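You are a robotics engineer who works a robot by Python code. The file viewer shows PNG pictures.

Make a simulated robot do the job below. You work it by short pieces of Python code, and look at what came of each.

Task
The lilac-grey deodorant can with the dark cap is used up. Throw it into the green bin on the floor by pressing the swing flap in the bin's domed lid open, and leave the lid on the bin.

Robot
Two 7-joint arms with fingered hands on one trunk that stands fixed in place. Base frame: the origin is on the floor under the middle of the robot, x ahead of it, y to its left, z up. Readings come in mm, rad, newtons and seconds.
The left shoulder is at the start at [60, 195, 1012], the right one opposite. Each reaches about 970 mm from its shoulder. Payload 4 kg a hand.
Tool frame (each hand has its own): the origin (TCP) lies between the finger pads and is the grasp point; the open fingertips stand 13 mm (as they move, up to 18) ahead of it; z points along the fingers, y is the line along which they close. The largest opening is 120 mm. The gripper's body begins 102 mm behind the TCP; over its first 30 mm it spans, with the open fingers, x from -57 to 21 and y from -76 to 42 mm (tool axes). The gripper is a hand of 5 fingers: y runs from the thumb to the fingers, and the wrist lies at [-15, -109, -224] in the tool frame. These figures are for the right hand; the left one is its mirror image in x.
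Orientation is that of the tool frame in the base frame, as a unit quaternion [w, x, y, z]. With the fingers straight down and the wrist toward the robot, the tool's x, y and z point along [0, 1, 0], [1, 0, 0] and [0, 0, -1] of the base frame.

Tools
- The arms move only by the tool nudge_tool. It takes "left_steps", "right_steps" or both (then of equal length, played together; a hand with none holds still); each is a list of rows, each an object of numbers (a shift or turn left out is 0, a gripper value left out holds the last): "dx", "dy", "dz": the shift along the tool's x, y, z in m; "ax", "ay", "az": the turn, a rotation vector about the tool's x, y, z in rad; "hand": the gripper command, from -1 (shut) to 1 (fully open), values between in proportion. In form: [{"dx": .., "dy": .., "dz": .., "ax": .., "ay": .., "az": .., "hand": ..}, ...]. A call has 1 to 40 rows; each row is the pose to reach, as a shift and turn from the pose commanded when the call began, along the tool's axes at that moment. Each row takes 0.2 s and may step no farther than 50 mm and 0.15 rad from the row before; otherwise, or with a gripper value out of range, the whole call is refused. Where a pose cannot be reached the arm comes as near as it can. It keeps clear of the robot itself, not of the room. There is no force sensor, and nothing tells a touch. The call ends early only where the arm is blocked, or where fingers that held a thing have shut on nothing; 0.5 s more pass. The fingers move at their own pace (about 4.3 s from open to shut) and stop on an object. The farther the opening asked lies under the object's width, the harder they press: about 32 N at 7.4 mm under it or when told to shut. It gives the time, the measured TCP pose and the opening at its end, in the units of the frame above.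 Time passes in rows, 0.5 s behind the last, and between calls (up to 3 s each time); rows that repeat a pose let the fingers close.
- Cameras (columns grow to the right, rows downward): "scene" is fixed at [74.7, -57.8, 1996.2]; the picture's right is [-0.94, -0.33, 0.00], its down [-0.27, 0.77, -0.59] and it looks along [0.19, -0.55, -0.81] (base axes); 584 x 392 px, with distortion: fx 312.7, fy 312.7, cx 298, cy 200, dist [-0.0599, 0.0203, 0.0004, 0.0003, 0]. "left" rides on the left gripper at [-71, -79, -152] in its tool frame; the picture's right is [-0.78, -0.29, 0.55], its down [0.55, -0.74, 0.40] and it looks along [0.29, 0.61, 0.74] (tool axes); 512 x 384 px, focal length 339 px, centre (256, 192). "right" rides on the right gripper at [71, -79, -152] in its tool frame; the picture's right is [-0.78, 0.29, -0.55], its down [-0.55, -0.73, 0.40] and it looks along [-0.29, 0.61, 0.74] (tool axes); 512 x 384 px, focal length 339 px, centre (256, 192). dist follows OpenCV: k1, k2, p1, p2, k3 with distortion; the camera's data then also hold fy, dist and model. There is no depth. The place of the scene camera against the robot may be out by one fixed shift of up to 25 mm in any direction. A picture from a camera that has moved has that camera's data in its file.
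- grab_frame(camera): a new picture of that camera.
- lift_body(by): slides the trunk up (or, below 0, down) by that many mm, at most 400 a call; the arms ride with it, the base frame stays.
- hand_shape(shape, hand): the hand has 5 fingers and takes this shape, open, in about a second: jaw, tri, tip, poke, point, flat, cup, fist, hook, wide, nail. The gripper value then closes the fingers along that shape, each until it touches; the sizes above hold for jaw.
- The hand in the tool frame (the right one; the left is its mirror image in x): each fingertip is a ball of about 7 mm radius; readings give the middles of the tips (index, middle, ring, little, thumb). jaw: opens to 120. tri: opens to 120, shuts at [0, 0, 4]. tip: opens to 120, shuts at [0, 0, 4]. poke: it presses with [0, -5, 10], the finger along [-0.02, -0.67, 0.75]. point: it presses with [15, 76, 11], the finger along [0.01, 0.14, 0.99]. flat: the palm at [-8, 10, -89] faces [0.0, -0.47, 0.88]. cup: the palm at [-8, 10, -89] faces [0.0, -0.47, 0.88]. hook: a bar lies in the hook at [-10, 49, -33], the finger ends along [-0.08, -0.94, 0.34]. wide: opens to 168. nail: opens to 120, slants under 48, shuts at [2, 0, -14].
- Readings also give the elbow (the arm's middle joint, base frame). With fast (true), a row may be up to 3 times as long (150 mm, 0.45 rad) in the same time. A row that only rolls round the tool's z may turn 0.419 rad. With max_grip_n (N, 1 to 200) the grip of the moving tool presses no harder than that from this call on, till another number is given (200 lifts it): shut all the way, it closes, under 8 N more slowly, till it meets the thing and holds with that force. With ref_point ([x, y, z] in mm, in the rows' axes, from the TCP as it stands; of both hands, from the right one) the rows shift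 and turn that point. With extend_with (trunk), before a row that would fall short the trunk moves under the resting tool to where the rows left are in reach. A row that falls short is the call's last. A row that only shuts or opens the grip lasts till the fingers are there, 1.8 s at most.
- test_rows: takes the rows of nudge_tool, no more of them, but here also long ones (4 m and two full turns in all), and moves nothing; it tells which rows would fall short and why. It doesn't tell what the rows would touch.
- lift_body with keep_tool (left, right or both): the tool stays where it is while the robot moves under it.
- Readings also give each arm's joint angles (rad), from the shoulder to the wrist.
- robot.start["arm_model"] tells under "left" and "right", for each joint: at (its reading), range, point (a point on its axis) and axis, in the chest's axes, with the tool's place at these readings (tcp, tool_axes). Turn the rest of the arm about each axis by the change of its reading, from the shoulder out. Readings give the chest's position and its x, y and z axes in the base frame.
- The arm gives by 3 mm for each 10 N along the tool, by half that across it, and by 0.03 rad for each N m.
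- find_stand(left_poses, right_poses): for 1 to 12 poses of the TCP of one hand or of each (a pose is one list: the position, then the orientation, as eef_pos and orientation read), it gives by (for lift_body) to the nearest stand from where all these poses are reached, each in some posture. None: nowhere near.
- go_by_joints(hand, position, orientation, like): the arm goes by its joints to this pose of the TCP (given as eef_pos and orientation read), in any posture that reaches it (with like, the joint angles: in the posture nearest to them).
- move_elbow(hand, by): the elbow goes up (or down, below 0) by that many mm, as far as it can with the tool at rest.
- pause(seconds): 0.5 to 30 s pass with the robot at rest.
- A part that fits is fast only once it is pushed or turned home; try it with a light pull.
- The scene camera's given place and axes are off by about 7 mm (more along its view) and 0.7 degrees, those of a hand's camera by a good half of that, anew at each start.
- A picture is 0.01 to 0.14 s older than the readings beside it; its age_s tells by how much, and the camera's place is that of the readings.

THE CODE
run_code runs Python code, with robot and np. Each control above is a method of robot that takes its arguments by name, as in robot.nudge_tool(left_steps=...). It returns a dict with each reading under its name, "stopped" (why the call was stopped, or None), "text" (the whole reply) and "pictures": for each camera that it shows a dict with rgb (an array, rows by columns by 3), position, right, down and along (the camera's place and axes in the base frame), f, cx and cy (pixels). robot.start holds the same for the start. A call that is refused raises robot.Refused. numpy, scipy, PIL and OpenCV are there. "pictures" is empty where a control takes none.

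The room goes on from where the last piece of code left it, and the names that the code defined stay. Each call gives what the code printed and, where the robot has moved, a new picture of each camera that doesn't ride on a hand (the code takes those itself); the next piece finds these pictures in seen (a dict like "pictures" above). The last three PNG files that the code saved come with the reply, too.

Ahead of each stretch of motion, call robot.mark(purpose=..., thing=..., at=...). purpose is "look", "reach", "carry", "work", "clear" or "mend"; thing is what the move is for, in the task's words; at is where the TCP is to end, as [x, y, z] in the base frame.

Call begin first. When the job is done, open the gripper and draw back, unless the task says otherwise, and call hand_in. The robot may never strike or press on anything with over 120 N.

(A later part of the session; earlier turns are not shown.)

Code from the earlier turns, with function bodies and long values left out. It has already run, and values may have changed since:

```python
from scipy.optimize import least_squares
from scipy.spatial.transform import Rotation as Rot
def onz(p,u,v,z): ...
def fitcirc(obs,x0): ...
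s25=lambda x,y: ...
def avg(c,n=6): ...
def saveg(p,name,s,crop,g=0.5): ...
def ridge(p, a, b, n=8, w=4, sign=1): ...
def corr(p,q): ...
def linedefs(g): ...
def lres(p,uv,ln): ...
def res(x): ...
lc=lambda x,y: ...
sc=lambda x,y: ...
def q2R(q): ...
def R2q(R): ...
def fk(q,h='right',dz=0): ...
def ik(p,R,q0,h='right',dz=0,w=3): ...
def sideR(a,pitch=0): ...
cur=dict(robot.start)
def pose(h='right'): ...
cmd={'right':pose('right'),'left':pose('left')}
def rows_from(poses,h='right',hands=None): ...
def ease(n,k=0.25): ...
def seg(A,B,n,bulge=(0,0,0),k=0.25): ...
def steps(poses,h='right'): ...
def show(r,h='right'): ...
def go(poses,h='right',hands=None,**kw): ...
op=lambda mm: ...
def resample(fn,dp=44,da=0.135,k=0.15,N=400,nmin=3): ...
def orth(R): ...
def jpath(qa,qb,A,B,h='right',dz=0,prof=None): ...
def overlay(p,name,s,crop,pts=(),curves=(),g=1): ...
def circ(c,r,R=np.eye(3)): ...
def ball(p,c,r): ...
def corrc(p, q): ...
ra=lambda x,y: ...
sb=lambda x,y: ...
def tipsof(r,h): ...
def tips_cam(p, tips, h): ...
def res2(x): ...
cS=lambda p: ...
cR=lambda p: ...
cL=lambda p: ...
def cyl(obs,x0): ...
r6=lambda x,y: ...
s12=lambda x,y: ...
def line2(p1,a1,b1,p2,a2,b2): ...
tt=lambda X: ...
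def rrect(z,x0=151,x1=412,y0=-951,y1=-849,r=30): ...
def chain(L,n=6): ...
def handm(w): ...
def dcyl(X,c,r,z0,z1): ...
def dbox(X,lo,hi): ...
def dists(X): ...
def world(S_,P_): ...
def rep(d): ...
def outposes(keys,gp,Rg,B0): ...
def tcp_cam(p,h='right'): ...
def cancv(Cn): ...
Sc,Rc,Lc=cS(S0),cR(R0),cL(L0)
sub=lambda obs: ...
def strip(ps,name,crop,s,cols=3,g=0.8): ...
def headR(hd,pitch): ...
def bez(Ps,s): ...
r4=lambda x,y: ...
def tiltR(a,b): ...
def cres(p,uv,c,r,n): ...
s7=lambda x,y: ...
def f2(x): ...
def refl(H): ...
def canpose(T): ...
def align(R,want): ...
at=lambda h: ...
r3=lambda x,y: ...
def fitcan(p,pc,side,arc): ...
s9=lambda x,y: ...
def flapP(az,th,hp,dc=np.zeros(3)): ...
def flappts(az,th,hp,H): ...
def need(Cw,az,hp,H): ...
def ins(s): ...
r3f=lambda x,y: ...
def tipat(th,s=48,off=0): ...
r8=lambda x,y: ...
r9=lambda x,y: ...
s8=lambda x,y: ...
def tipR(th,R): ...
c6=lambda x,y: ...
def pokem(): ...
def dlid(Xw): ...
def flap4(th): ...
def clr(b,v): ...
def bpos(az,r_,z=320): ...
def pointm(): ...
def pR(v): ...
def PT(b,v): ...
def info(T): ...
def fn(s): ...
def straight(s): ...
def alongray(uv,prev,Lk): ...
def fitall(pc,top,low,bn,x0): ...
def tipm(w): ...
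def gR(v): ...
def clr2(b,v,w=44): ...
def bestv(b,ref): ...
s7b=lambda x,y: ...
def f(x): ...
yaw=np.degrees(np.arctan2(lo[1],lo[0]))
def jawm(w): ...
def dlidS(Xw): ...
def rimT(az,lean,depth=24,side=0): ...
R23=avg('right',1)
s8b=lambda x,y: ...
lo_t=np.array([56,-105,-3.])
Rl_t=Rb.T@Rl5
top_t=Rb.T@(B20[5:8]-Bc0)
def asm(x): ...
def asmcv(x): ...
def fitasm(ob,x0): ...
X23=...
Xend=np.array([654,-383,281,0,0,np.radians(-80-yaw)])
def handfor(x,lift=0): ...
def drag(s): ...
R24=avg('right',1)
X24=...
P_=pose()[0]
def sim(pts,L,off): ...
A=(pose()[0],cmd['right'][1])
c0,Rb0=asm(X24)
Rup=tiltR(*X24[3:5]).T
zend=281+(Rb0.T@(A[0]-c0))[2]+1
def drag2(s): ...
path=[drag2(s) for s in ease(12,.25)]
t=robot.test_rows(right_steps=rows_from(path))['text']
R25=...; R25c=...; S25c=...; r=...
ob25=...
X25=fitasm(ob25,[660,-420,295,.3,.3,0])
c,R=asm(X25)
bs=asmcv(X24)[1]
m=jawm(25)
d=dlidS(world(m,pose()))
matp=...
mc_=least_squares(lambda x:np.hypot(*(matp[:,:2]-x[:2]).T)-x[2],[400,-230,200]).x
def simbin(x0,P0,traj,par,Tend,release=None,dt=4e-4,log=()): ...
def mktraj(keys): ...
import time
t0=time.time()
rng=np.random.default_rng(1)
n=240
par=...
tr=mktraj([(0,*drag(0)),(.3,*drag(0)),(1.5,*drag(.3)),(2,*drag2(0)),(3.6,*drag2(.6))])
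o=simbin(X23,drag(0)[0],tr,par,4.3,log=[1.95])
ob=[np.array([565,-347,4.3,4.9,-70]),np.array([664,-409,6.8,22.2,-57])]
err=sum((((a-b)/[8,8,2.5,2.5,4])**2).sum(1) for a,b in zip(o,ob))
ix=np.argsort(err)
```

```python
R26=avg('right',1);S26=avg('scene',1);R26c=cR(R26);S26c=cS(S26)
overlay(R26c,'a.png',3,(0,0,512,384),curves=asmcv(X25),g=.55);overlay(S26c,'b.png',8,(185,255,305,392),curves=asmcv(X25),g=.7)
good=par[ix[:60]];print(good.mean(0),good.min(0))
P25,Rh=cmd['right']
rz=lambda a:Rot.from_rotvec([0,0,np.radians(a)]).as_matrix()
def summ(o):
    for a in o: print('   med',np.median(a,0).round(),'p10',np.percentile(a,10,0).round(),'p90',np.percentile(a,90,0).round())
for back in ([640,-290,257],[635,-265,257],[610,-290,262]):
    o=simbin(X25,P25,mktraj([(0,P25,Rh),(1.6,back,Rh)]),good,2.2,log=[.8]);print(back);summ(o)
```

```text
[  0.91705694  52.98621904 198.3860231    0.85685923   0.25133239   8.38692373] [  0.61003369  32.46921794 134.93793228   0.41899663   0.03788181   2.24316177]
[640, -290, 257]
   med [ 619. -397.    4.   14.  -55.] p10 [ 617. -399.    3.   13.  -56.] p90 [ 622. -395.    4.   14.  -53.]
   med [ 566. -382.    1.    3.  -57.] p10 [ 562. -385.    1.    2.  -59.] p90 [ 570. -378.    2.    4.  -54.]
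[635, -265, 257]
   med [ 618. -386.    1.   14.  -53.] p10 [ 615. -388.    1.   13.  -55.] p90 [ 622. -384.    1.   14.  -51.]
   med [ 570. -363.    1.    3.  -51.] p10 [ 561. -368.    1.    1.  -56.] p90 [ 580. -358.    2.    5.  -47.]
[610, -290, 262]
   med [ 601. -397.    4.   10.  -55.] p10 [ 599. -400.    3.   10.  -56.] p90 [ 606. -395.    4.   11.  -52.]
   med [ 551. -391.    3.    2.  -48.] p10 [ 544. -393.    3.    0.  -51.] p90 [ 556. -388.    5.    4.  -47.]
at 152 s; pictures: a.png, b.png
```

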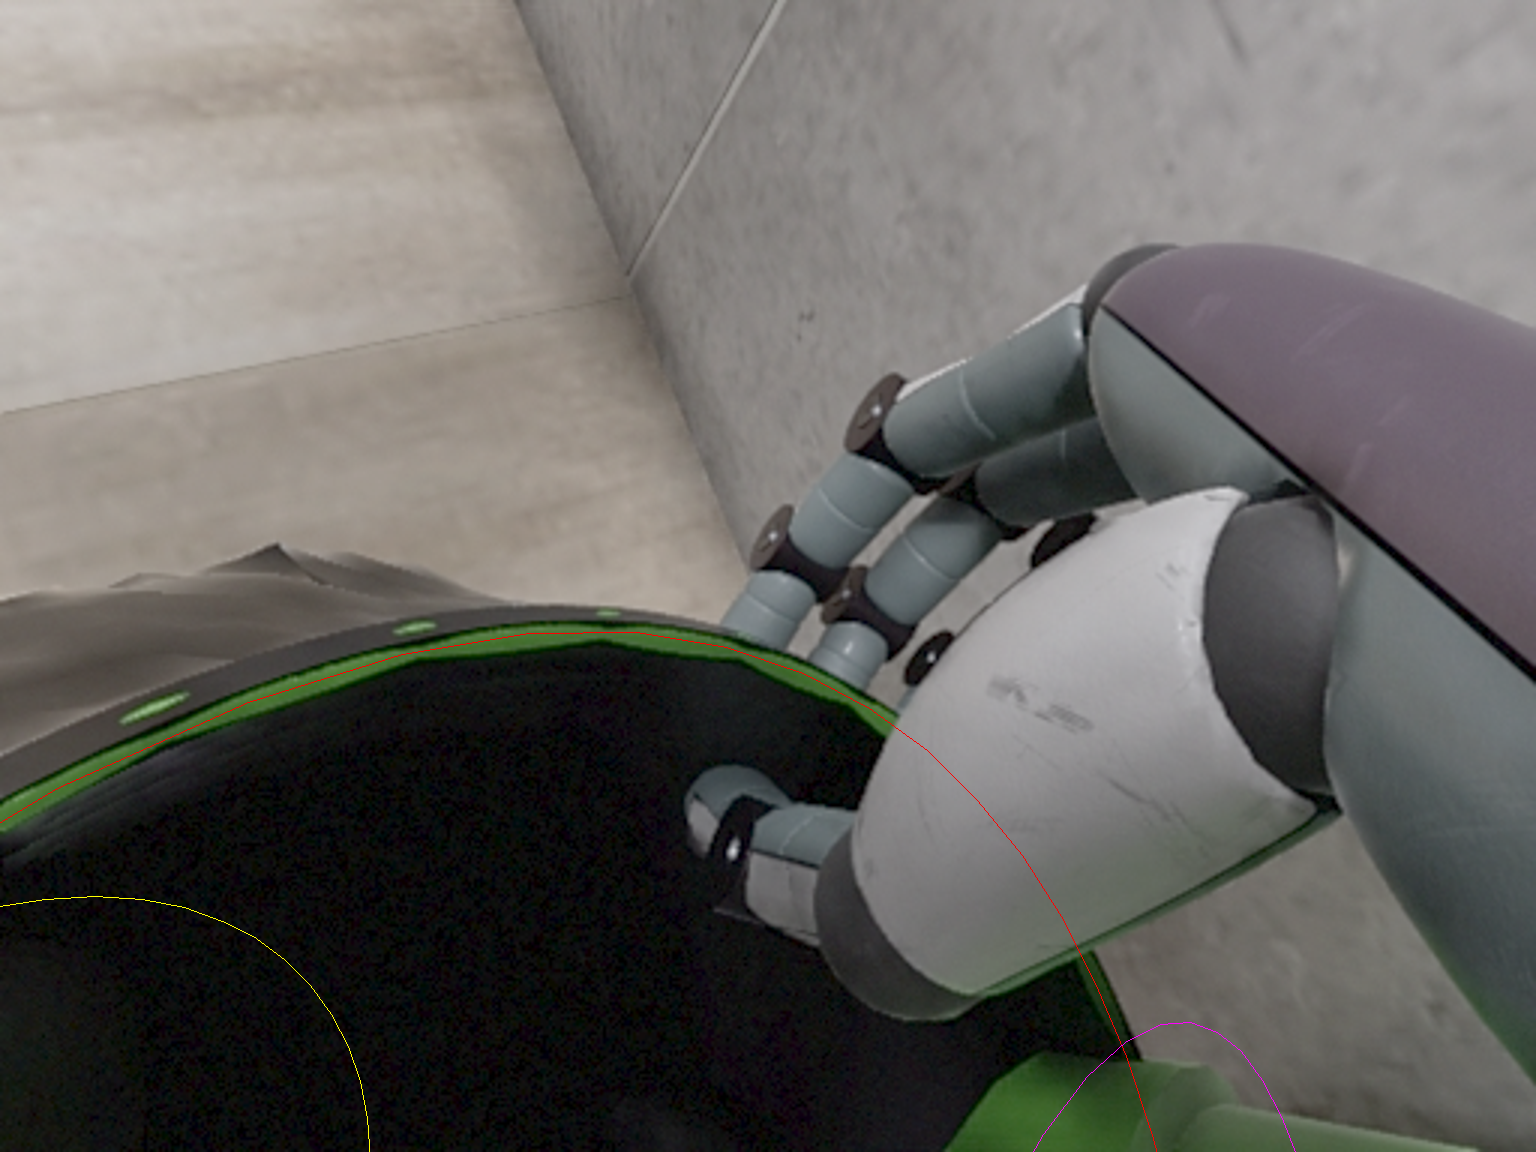

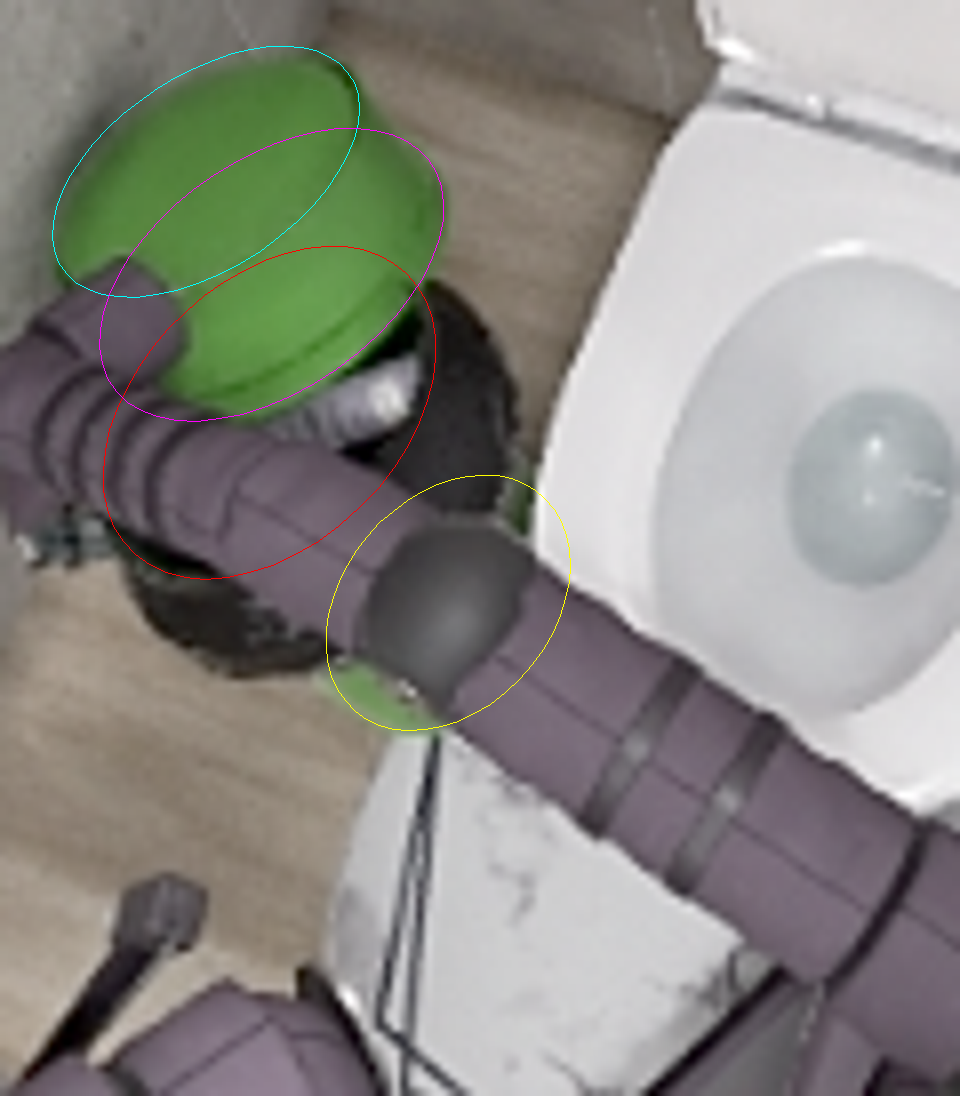

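```python
g2=np.vstack([good[:30],par[ix[60:240:12]]])
back=np.array([638,-292,258.])
def score(a):
    l=a[:,:2]+119*np.c_[np.cos(np.radians(a[:,4])),np.sin(np.radians(a[:,4]))]
    eb=np.hypot(a[:,0]-655,a[:,1]+385);el=np.hypot(l[:,0]-676,l[:,1]+502);upr=np.hypot(a[:,2],a[:,3])<5
    return 'upright',upr.mean().round(2),'bin',np.percentile(eb,[50,90]).round(),'lid',np.percentile(el,[50,90]).round()
for lift,mid,end in [(10,None,(770,-335)),(22,None,(770,-335)),(38,None,(765,-335)),(22,(650,-335),(770,-335)),(22,None,(765,-310))]:
    k=[(0,P25,Rh),(1.2,back,Rh)]
    m_=np.r_[back[:2]-np.array([.5,.85])*lift if mid is None else mid,255+lift]
    k+=[(1.8,m_,Rh),(3.8,[*end,253+lift],Rh),(4.4,[end[0]+lift*.4,end[1]+lift*.3,253],Rh)]
    o=simbin(X25,P25,mktraj(k),g2,5.4,release=4.6,log=[2.8,3.8],dt=5e-4);print(lift,mid,end,*score(o[-1]));summ(o)
```

```text
10 None (770, -335) upright 0.16 bin [249. 272.] lid [250. 267.]
   med [ 619. -402.    8.   12.  -65.] p10 [ 603. -408.    6.    5.  -75.] p90 [ 626. -384.    8.   14.  -61.]
   med [ 689. -420.   16.   20.  -67.] p10 [ 656. -422.    9.    5.  -93.] p90 [ 690. -367.   18.   21.  -66.]
   med [ 711. -624.   63.   23.  -73.] p10 [ 621. -649.    1.   -0.  -92.] p90 [ 729. -342.   65.   28.  -63.]
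22 None (770, -335) upright 0.11 bin [238. 256.] lid [237. 256.]
   med [ 618. -412.   12.    9.  -62.] p10 [ 608. -416.   10.    4.  -67.] p90 [ 623. -402.   13.   11.  -59.]
   med [ 688. -423.   20.   16.  -65.] p10 [ 675. -424.   15.    9.  -73.] p90 [ 689. -408.   22.   17.  -65.]
   med [ 715. -613.   65.   20.  -73.] p10 [ 650. -634.    1.    2.  -80.] p90 [ 735. -338.   66.   23.  -67.]
38 None (765, -335) upright 0.13 bin [192. 226.] lid [196. 237.]
   med [ 619. -428.   19.    9.  -56.] p10 [ 610. -439.   16.    2.  -61.] p90 [ 638. -419.   21.   17.  -46.]
   med [ 685. -427.   28.   13.  -61.] p10 [ 679. -428.   20.    3.  -64.] p90 [ 685. -414.   40.   15.  -60.]
   med [ 713. -563.   67.   13.  -72.] p10 [ 666. -600.    2.   -2.  -81.] p90 [ 737. -326.   69.   16.  -64.]
22 (650, -335) (770, -335) upright 0.11 bin [237. 259.] lid [237. 259.]
   med [ 630. -425.   14.   11.  -62.] p10 [ 620. -429.   12.    7.  -68.] p90 [ 636. -415.   14.   13.  -59.]
   med [ 688. -423.   19.   16.  -65.] p10 [ 682. -424.   14.   10.  -68.] p90 [ 688. -416.   22.   17.  -65.]
   med [ 719. -616.   65.   19.  -73.] p10 [ 649. -635.    3.    2.  -79.] p90 [ 736. -351.   66.   23.  -67.]
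22 None (765, -310) upright 0.24 bin [223. 247.] lid [224. 246.]
   med [ 616. -400.   11.    8.  -61.] p10 [ 608. -404.    9.    3.  -65.] p90 [ 620. -392.   12.   10.  -59.]
   med [ 685. -399.   17.   14.  -63.] p10 [ 671. -400.   12.    7.  -71.] p90 [ 685. -384.   19.   16.  -63.]
   med [ 703. -599.   65.   18.  -70.] p10 [ 646. -625.    0.    0.  -76.] p90 [ 723. -326.   66.   21.  -64.]
at 152 s; pictures: none, as the robot has not moved
```

```python
Xu=np.array([566,-382,287,np.radians(1),np.radians(3),np.radians(-57-yaw)])
def pushsim(Xs,al,z,tau0,par_,dyaw=0,show_=True):
    c,R=asm(Xs);r_=100+z*0.087;la_=yaw+np.degrees(Xs[5]);a=np.radians(al)
    P0=c+tiltR(*Xs[3:5])@np.array([r_*np.cos(a),r_*np.sin(a),z-281]);a2=np.radians(al-80+dyaw-la_)
    P1=np.array([655+r_*np.cos(a2),-383+r_*np.sin(a2),z]);pp=par_.copy()
    if tau0: pp[:,4]=0.01
    o=simbin(Xs,P0,mktraj([(0,P0,Rh),(1.8,P1,Rh)]),pp,2.6,release=1.95,log=[1.0],dt=5e-4)
    print(al,z,P0.round(),P1.round(),*score(o[-1]),'mid tilt',np.percentile(np.hypot(o[0][:,2],o[0][:,3]),90).round(),np.median(o[-1],0).round())
for z,t0_ in ((60,1),(130,1),(250,0)):
    for al in (125,140,155,170): pushsim(Xu,al,z,t0_,g2)
```

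```text
125 60 [ 494. -292.   71.] [ 633. -280.   60.] upright 1.0 bin [29. 32.] lid [61. 67.] mid tilt 3.0 [ 626. -385.    0.    0.  -95.]
140 60 [ 474. -311.   72.] [ 607. -289.   60.] upright 1.0 bin [23. 26.] lid [49. 55.] mid tilt 3.0 [ 633. -390.    0.   -0.  -92.]
155 60 [ 459. -334.   72.] [ 585. -305.   60.] upright 1.0 bin [15. 21.] lid [33. 45.] mid tilt 3.0 [ 641. -391.    0.    0.  -89.]
170 60 [ 451. -360.   72.] [ 567. -326.   60.] upright 1.0 bin [ 9. 13.] lid [19. 30.] mid tilt 3.0 [ 647. -388.    0.    0.  -85.]
125 130 [ 494. -288.  141.] [ 632. -274.  130.] upright 0.98 bin [32. 36.] lid [65. 70.] mid tilt 5.0 [ 623. -384.    1.    0.  -96.]
140 130 [ 473. -308.  142.] [ 604. -284.  130.] upright 0.96 bin [26. 35.] lid [55. 70.] mid tilt 6.0 [ 629. -389.    0.   -0.  -94.]
155 130 [ 457. -332.  142.] [ 581. -300.  130.] upright 0.84 bin [ 20. 156.] lid [ 43. 142.] mid tilt 9.0 [ 639. -390.    0.    0.  -90.]
170 130 [ 449. -360.  142.] [ 562. -322.  130.] upright 0.78 bin [ 12. 178.] lid [ 28. 173.] mid tilt 10.0 [ 647. -389.    0.    0.  -84.]
125 250 [ 495. -282.  261.] [ 630. -264.  250.] upright 0.11 bin [217. 254.] lid [215. 240.] mid tilt 16.0 [ 687. -591.   59.   32.  -63.]
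140 250 [ 471. -303.  262.] [ 600. -275.  250.] upright 0.11 bin [212. 254.] lid [207. 238.] mid tilt 15.0 [ 683. -583.   58.   35.  -62.]
155 250 [ 454. -330.  263.] [ 574. -293.  250.] upright 0.13 bin [212. 254.] lid [208. 233.] mid tilt 14.0 [ 684. -587.   56.   40.  -61.]
170 250 [ 445. -360.  263.] [ 553. -317.  250.] upright 0.16 bin [224. 268.] lid [217. 243.] mid tilt 12.0 [ 672. -601.   54.   40.  -59.]
at 152 s; pictures: none, as the robot has not moved
```

```python
back=np.array([638,-291,256.])
robot.mark(purpose='mend',thing='green bin',at=back.tolist())
r=go(seg(cmd['right'],(back,Rh),10,bulge=(0,0,6),k=.3))
R27=avg('right',1);S27=avg('scene',1);R27c=cR(R27);S27c=cS(S27)
overlay(R27c,'a.png',3,(0,0,512,384),curves=asmcv(Xu),g=.55);overlay(S27c,'b.png',8,(185,255,305,392),curves=asmcv(Xu),g=.7)
```

```text
stopped None t 154.8
  eef_pos [639.6, -291.0, 256.3]
  orientation [-0.081, 0.421, 0.899, -0.091]
  opening 14.7
  shape jaw
  fingertips [[4.6, 21.7, 4.2], [-12.3, 21.9, 4.9], [-27.6, 16.3, -1.3], [-42.3, 19.3, -15.4], [2.2, -2.2, 1.7]]
  joint angles [0.04, 0.965, -0.255, 1.344, 0.391, 0.604, -1.173]
  elbow [369.4, -274.7, 744.3]
  chest [-1.2, -2.1, 592.5] [-13.0, 577.0]
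  err [1.6 0.  0.3] [ 0.007 -0.007  0.01 ]
at 155 s; pictures: scene, a.png, b.png
```

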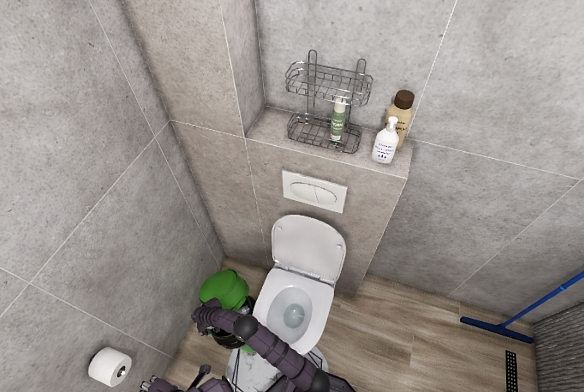

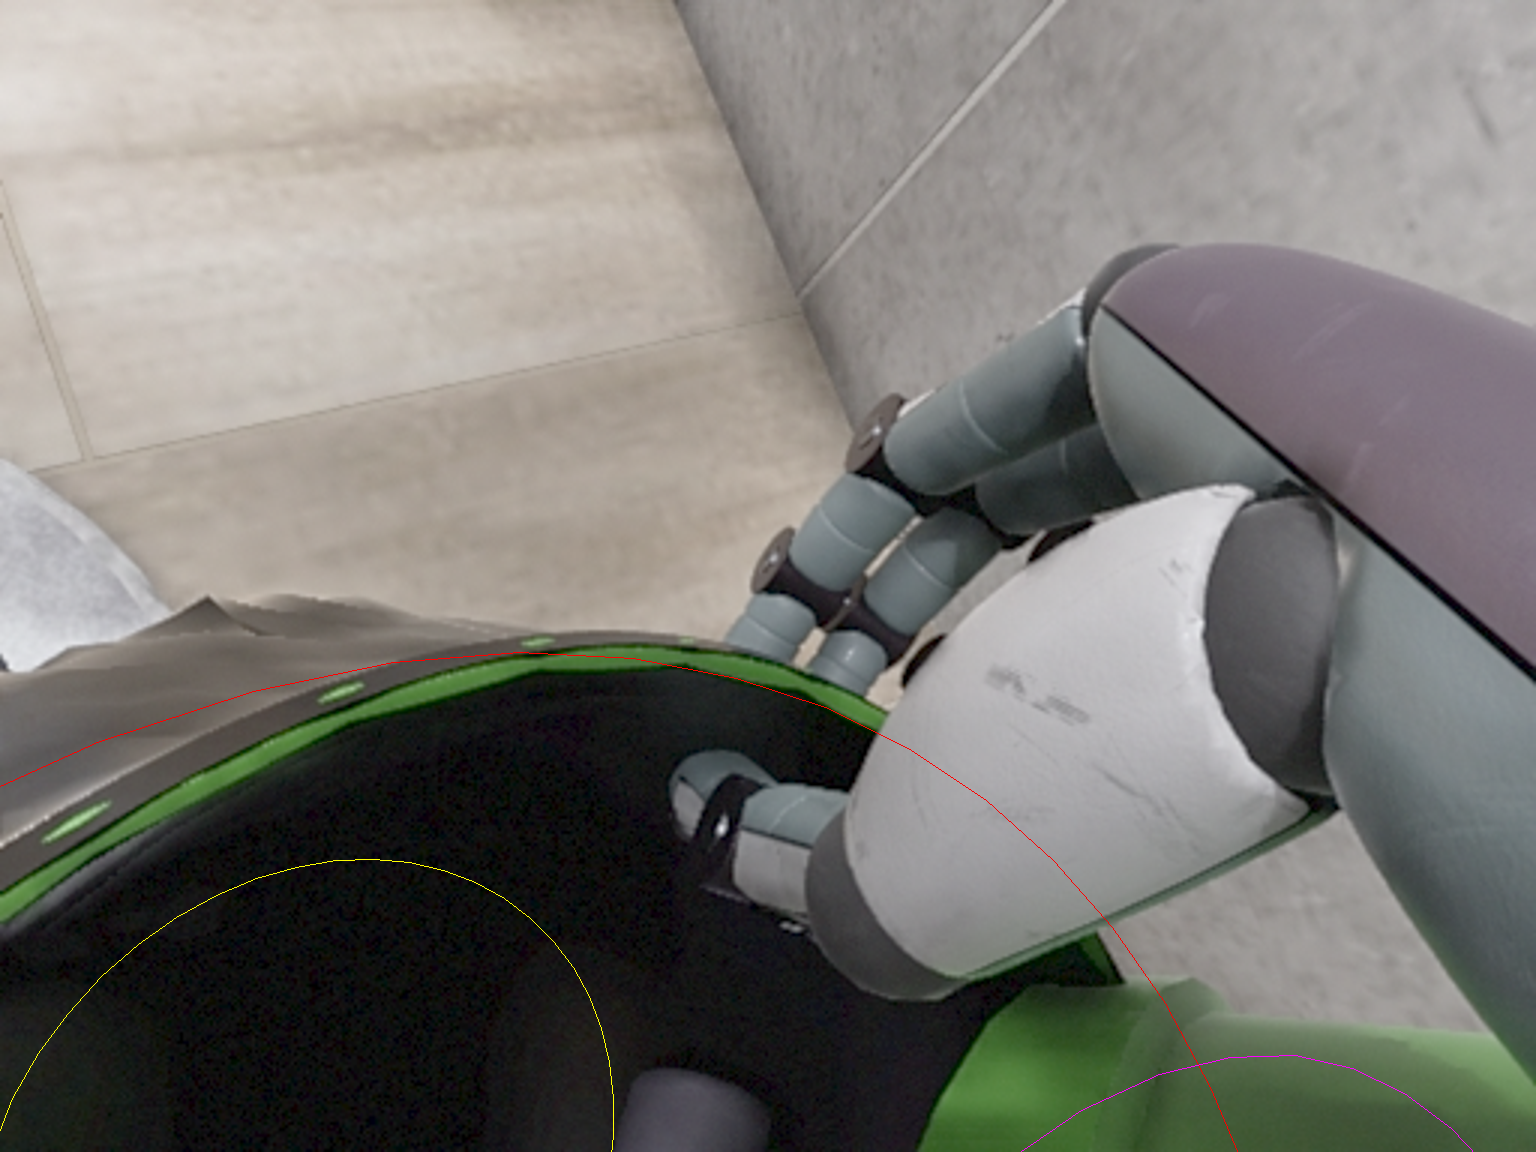

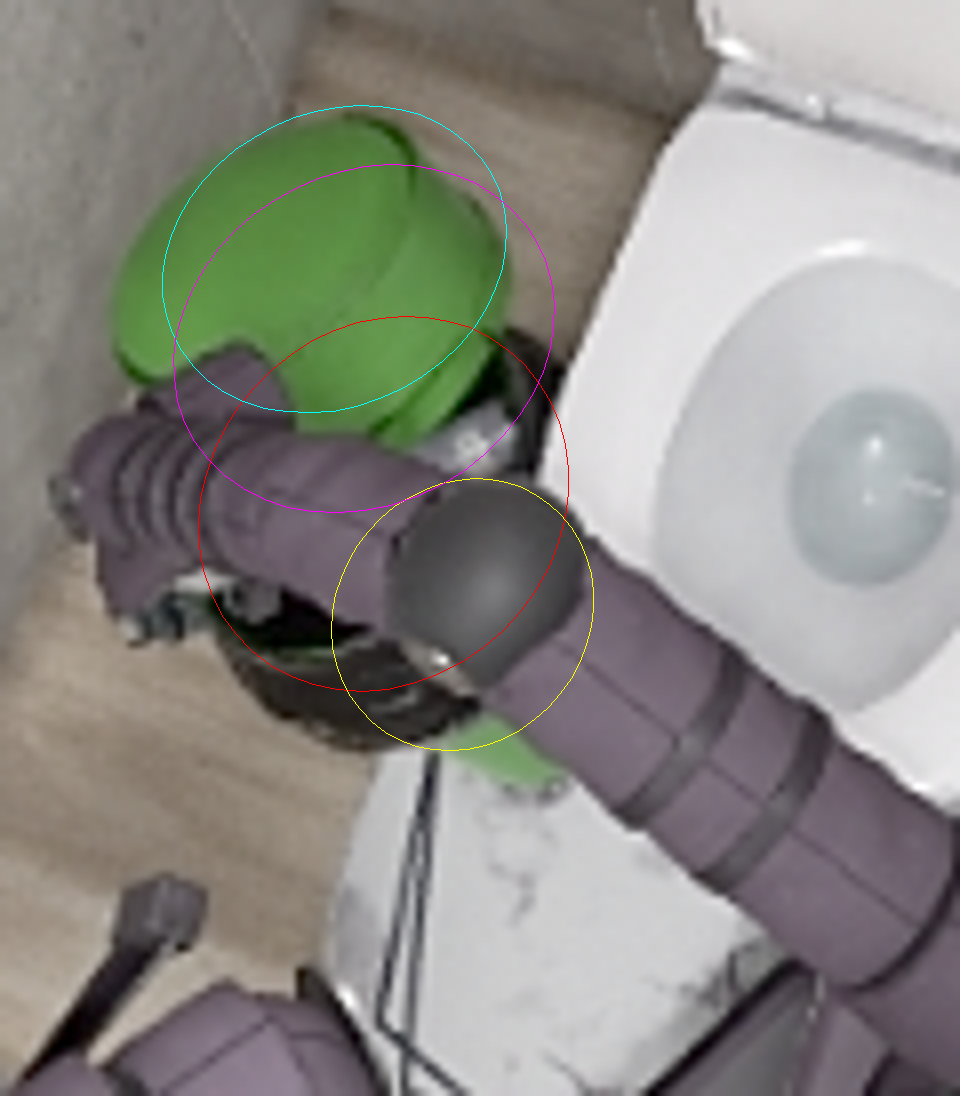

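```python
ob27=[(R27c,'rim',[r3f(*u) for u in [(10,903),(130,823),(335,722),(540,668),(690,660),(800,681),(872,718),(1090,945),(1108,975)]],1),
 (S27c,'rim',[s8b(*u) for u in [(500,345),(518,410),(215,603),(260,643),(330,652)]],.3),(S27c,'base',[s8b(545,785)],.15),(S27c,'top',[s8b(*u) for u in [(370,122),(412,170),(395,240),(120,350),(145,380)]],.3),(S27c,'low',[s8b(*u) for u in [(512,290),(475,385),(415,442)]],.3)]
X27=fitasm(ob27,[580,-390,295,.1,.38,.2])
overlay(R27c,'a.png',3,(0,0,512,384),curves=asmcv(X27),g=.4);overlay(S27c,'b.png',8,(185,255,305,392),curves=asmcv(X27),g=.7)
c,R=asm(X27);print('pinch in bin frame',R.T@(pose()[0]-c));print([(np.hypot(*(R.T@(t-c))[:2]).round(1),(R.T@(t-c))[2].round(1)) for t in tipsof(cur,'right')])
print('hand in bin frame',(R.T@pose()[1]).round(2))
for X_,tp,pic in [(X23,[[6.8,29.6,3.8],[-10.5,31.6,4.0],[-26.8,22.9,-0.4],[-42.8,29.3,-15.9],[-1.2,-9.3,2.4]],R23),(X24,[[5.8,31.1,4.1],[-11.8,30.2,5.5],[-27.3,25.0,-0.2],[-42.8,29.3,-15.9],[0.5,-9.5,2.8]],R24),(X25,[[7.5,27.3,2.8],[-11.2,24.1,3.9],[-26.9,18.2,-1.1],[-42.4,25.4,-15.5],[-1.9,-3.0,2.7]],R25)]:
    c,R=asm(X_);print([(float(np.hypot(*(R.T@(t-c))[:2]).round(1)),float((R.T@(t-c))[2].round(1))) for t in tips_cam(pic,tp,'right')])
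c,R=asm(X27);O4=c+R@top_t;Rl4=R@Rl_t;m=jawm(15);d=dlidS(world(m,pose()));print(d.min(),m[d.argmin()])
```

```text
rim [ 586. -390.  295.] base [ 485. -370.   33.] tilt [ 4.1 21.2] lid az -47.6 lid low [ 658. -476.  257.] rms 1.1
pinch in bin frame [ 86.73974235  77.58072143 -23.22802794]
[(np.float64(138.2), np.float64(-28.2)), (np.float64(134.7), np.float64(-25.2)), (np.float64(127.4), np.float64(-15.8)), (np.float64(130.0), np.float64(1.2)), (np.float64(114.9), np.float64(-25.4))]
hand in bin frame [[-0.4   0.91  0.1 ]
 [ 0.89  0.41 -0.2 ]
 [-0.22  0.01 -0.98]]
[(152.5, -43.4), (154.0, -45.6), (148.1, -40.8), (161.2, -28.7), (114.6, -33.6)]
[(151.7, -42.7), (151.9, -44.7), (151.3, -38.6), (163.4, -25.1), (112.8, -32.2)]
[(143.1, -32.2), (137.1, -28.4), (130.6, -19.5), (138.4, -1.6), (111.6, -29.4)]
26.308148473952713 [-43.   14.5 -16.    7. ]
at 155 s; pictures: a.png, b.png
```

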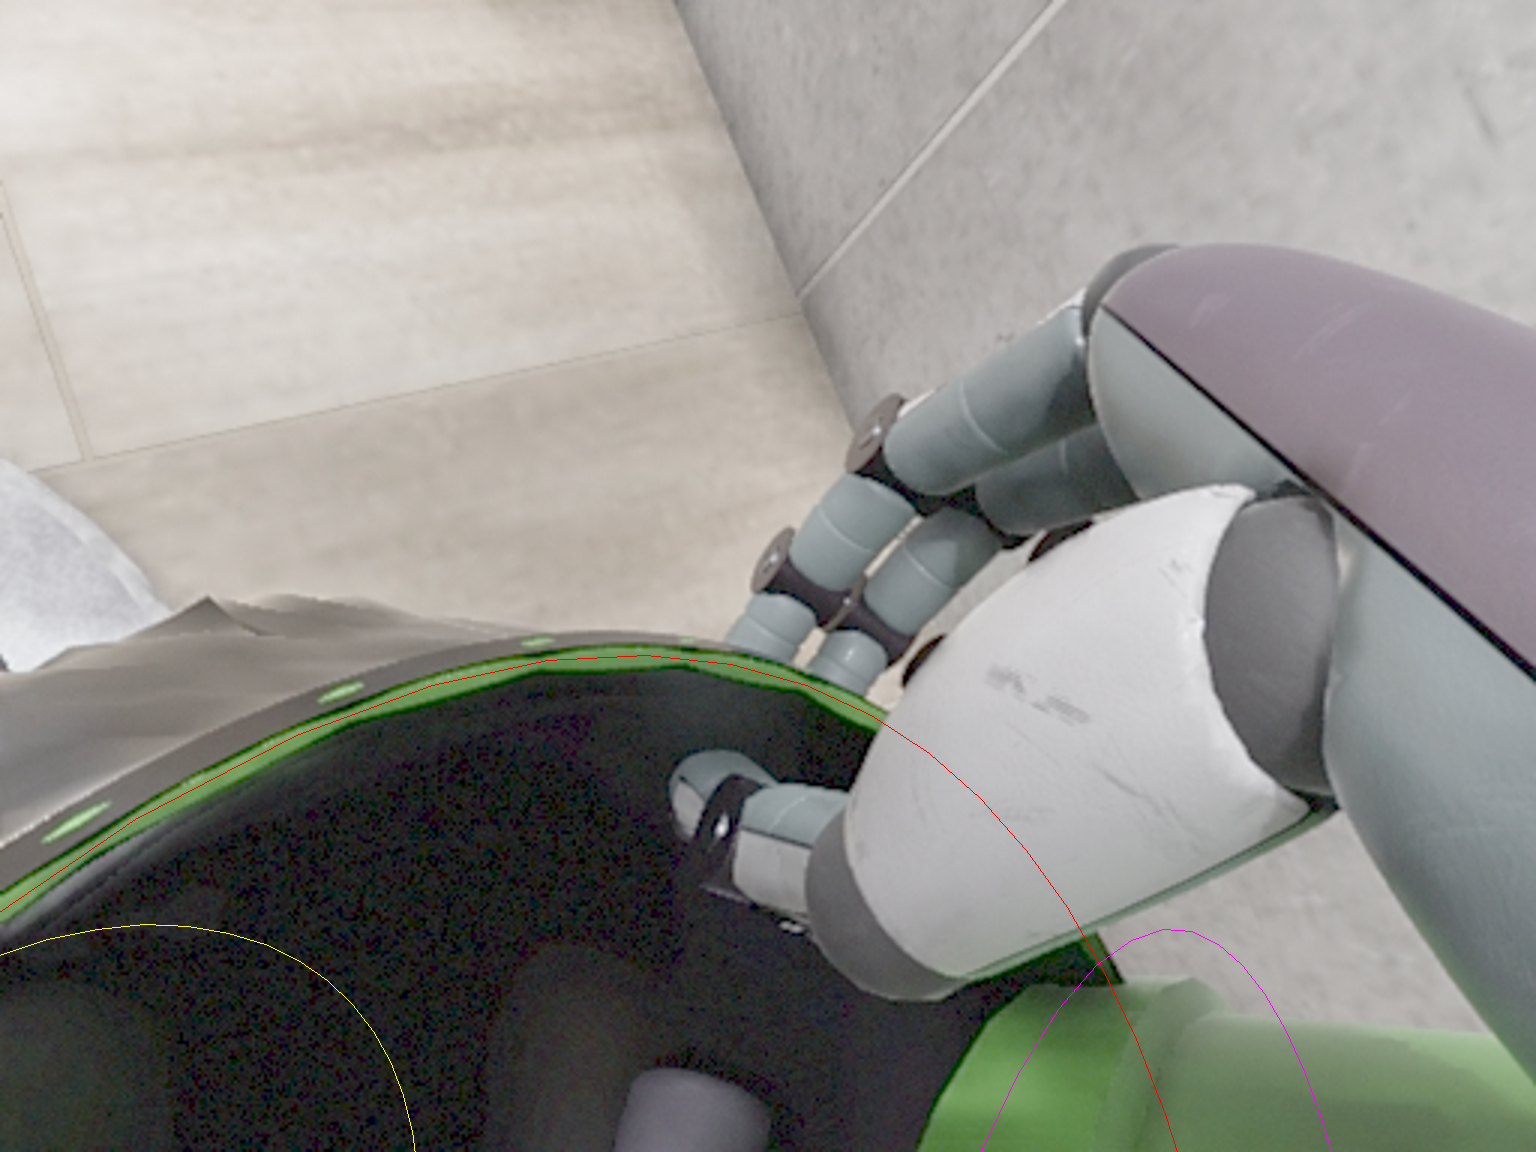

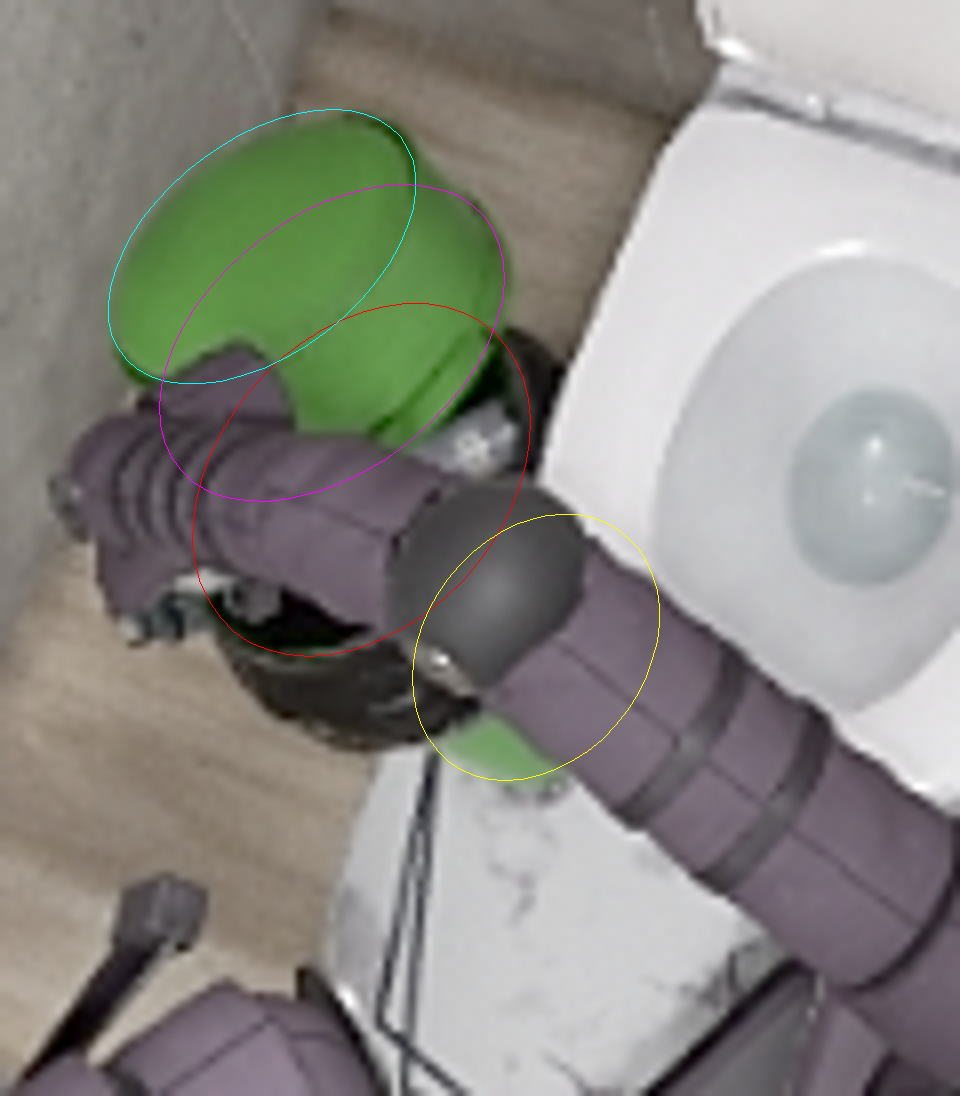

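```python
c0,Rb0=asm(X27);g_t=(Rb0.T@(cmd['right'][0]-c0),Rb0.T@cmd['right'][1]);lift0=cmd['right'][0][2]-handfor(X27)[0][2];print(lift0)
Xm=np.array([600,-388,290,0,np.radians(6),np.radians(-56-yaw)])
path=[handfor(X27+(Xm-X27)*s,lift0+5*min(1,3*s)) for s in ease(9,.3)];print([p.round().tolist() for p,R in path])
q=np.array(cur['right_joint angles']);q,e=ik(*path[-1],q,dz=-421);print(q.round(2),e,fk(q,dz=-421)[2][[3,5]].round())
robot.mark(purpose='mend',thing='green bin',at=path[-1][0].round().tolist())
r=go(path)
R28=avg('right',1);S28=avg('scene',1);R28c=cR(R28);S28c=cS(S28)
overlay(R28c,'a.png',3,(0,0,512,384),curves=asmcv(Xm),g=.45);overlay(S28c,'b.png',8,(185,255,305,392),curves=asmcv(Xm),g=.7)
```

```text
-3.461806578059168
[[639.0, -291.0, 257.0], [642.0, -292.0, 258.0], [648.0, -294.0, 261.0], [653.0, -295.0, 262.0], [659.0, -297.0, 261.0], [665.0, -299.0, 261.0], [670.0, -300.0, 260.0], [673.0, -301.0, 260.0], [674.0, -302.0, 259.0]]
[ 0.02  0.9  -0.23  1.5   0.48  0.2  -1.23] 0.033818858601982686 [[ 359. -274.  764.]
 [ 586. -326.  491.]]
stopped None t 157.0
  eef_pos [674.1, -302.3, 258.5]
  orientation [0.047, 0.497, 0.863, -0.079]
  opening 11.3
  shape jaw
  fingertips [[5.1, 20.9, 3.8], [-12.0, 16.8, 3.5], [-27.6, 16.9, 0.1], [-42.0, 18.5, -15.3], [3.3, 1.1, 0.9]]
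  joint angles [0.03, 0.909, -0.227, 1.489, 0.469, 0.206, -1.23]
  elbow [361.0, -272.5, 762.7]
  chest [-1.2, -2.2, 592.5] [-13.0, 577.0]
  err [ 0.  -0.5 -0.9] [0.005 0.003 0.004]
at 157 s; pictures: scene, a.png, b.png
```

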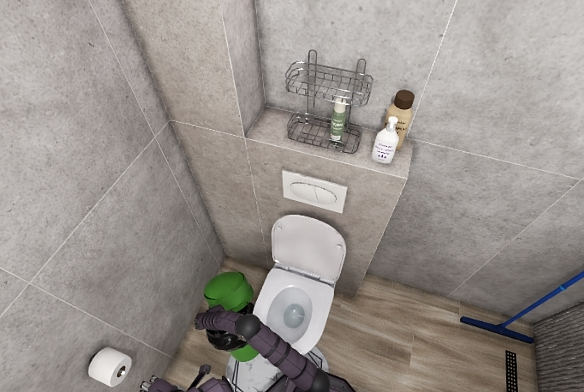

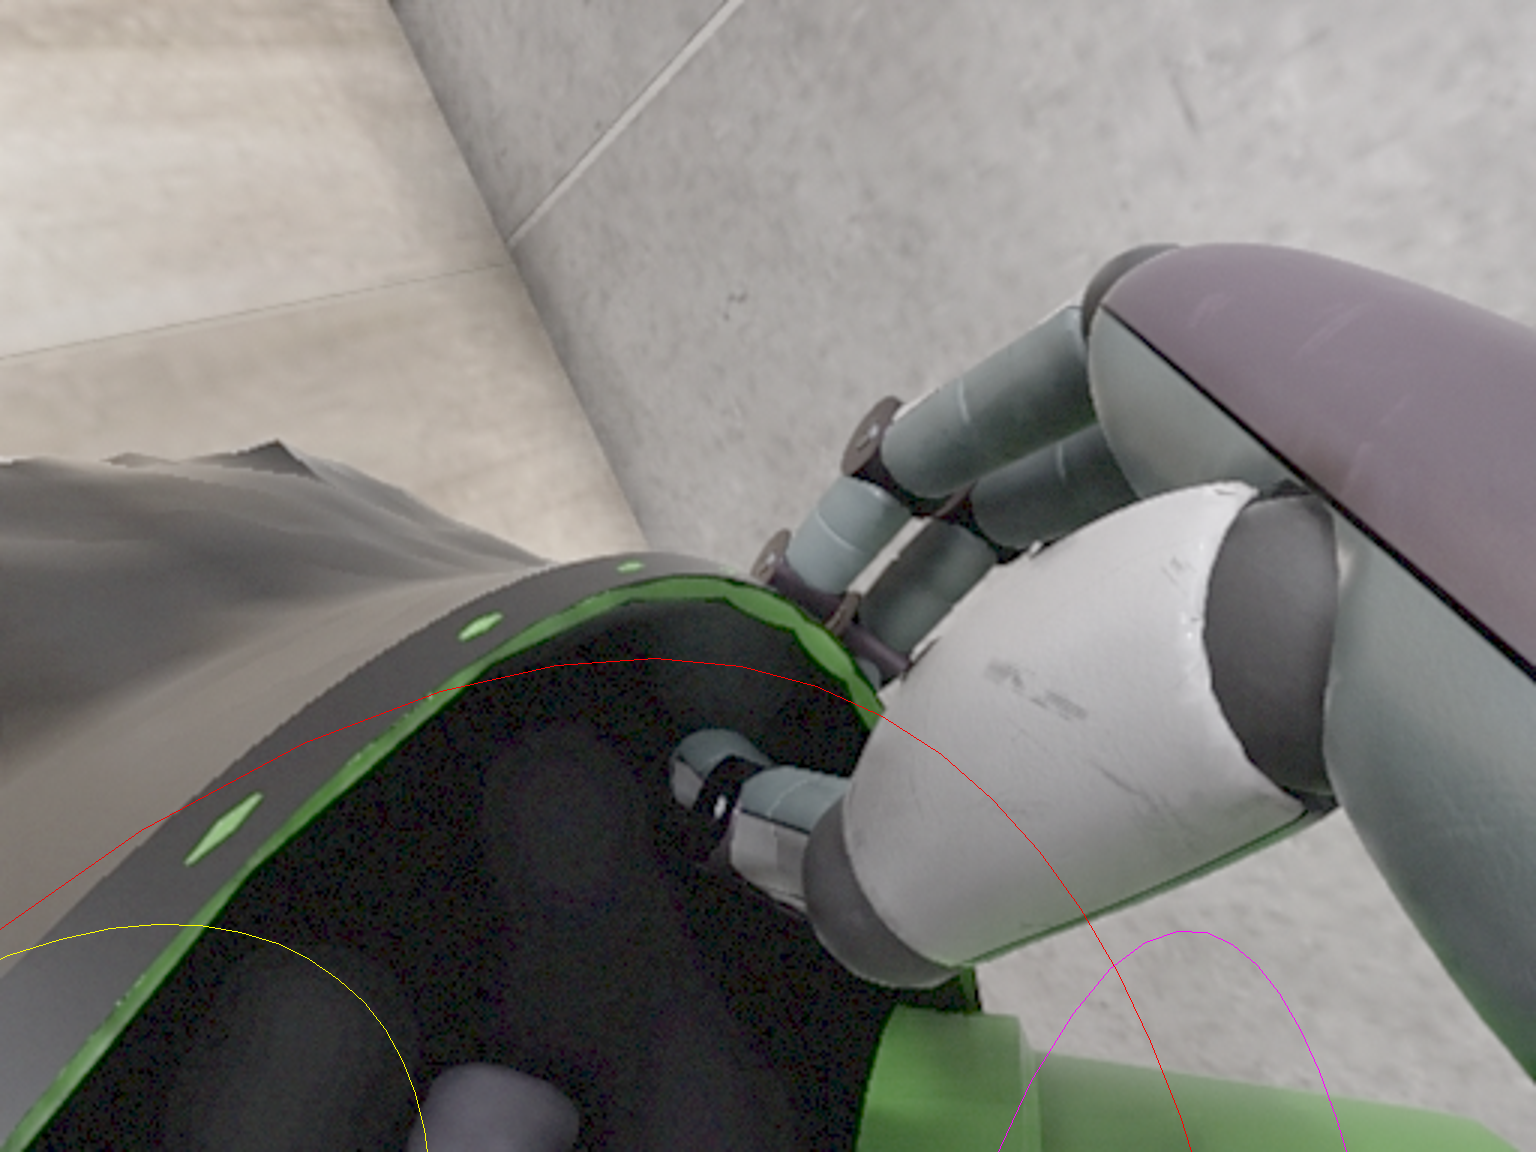

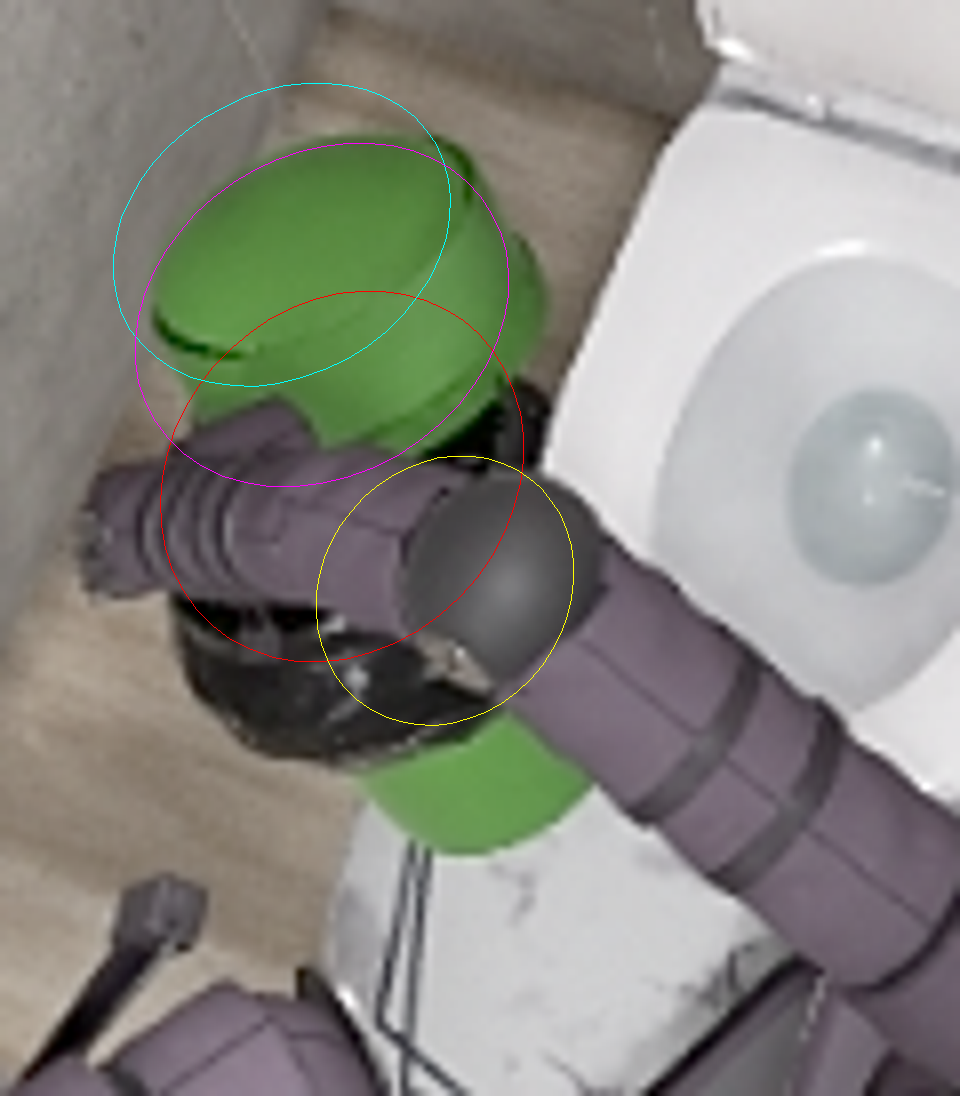

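```python
import inspect
S29=cS(avg('scene',8));R29=cR(avg('right',6))
saveg(S29,'s.png',8,(185,255,305,392),g=0.7)
saveg(R29,'r.png',3,(0,0,512,384),g=0.7)
saveg(S29,'sf.png',2,(0,0,584,392),g=0.8)
print(pose('right'),cur.keys())
print(Rl_t,top_t,lo_t)
```

```text
(array([ 674.1, -302.3,  258.5]), array([[-0.50167762,  0.86505077,  0.00259541],
       [ 0.85020215,  0.49361546, -0.18303027],
       [-0.15961161, -0.08961557, -0.98310385]])) dict_keys(['stopped', 'text', 'time', 'left_eef_pos', 'left_orientation', 'left_opening', 'left_shape', 'left_fingertips', 'left_joint angles', 'left_elbow', 'right_eef_pos', 'right_orientation', 'right_opening', 'right_shape', 'right_fingertips', 'right_joint angles', 'right_elbow', 'trunk travel left (down, up)', 'chest position', 'chest axes', 'pictures', 'arm_model', "right joints allow a turn about the tool's z of", 'right hand out of reach, approached as far as the arm can'])
[[ 0.99978378 -0.0084195   0.01901339]
 [ 0.01081989  0.99146772 -0.12990265]
 [-0.01775745  0.13008028  0.99134444]] [  58.29783622 -118.93145455  102.23693444] [  56. -105.   -3.]
at 157 s; pictures: s.png, r.png, sf.png
```

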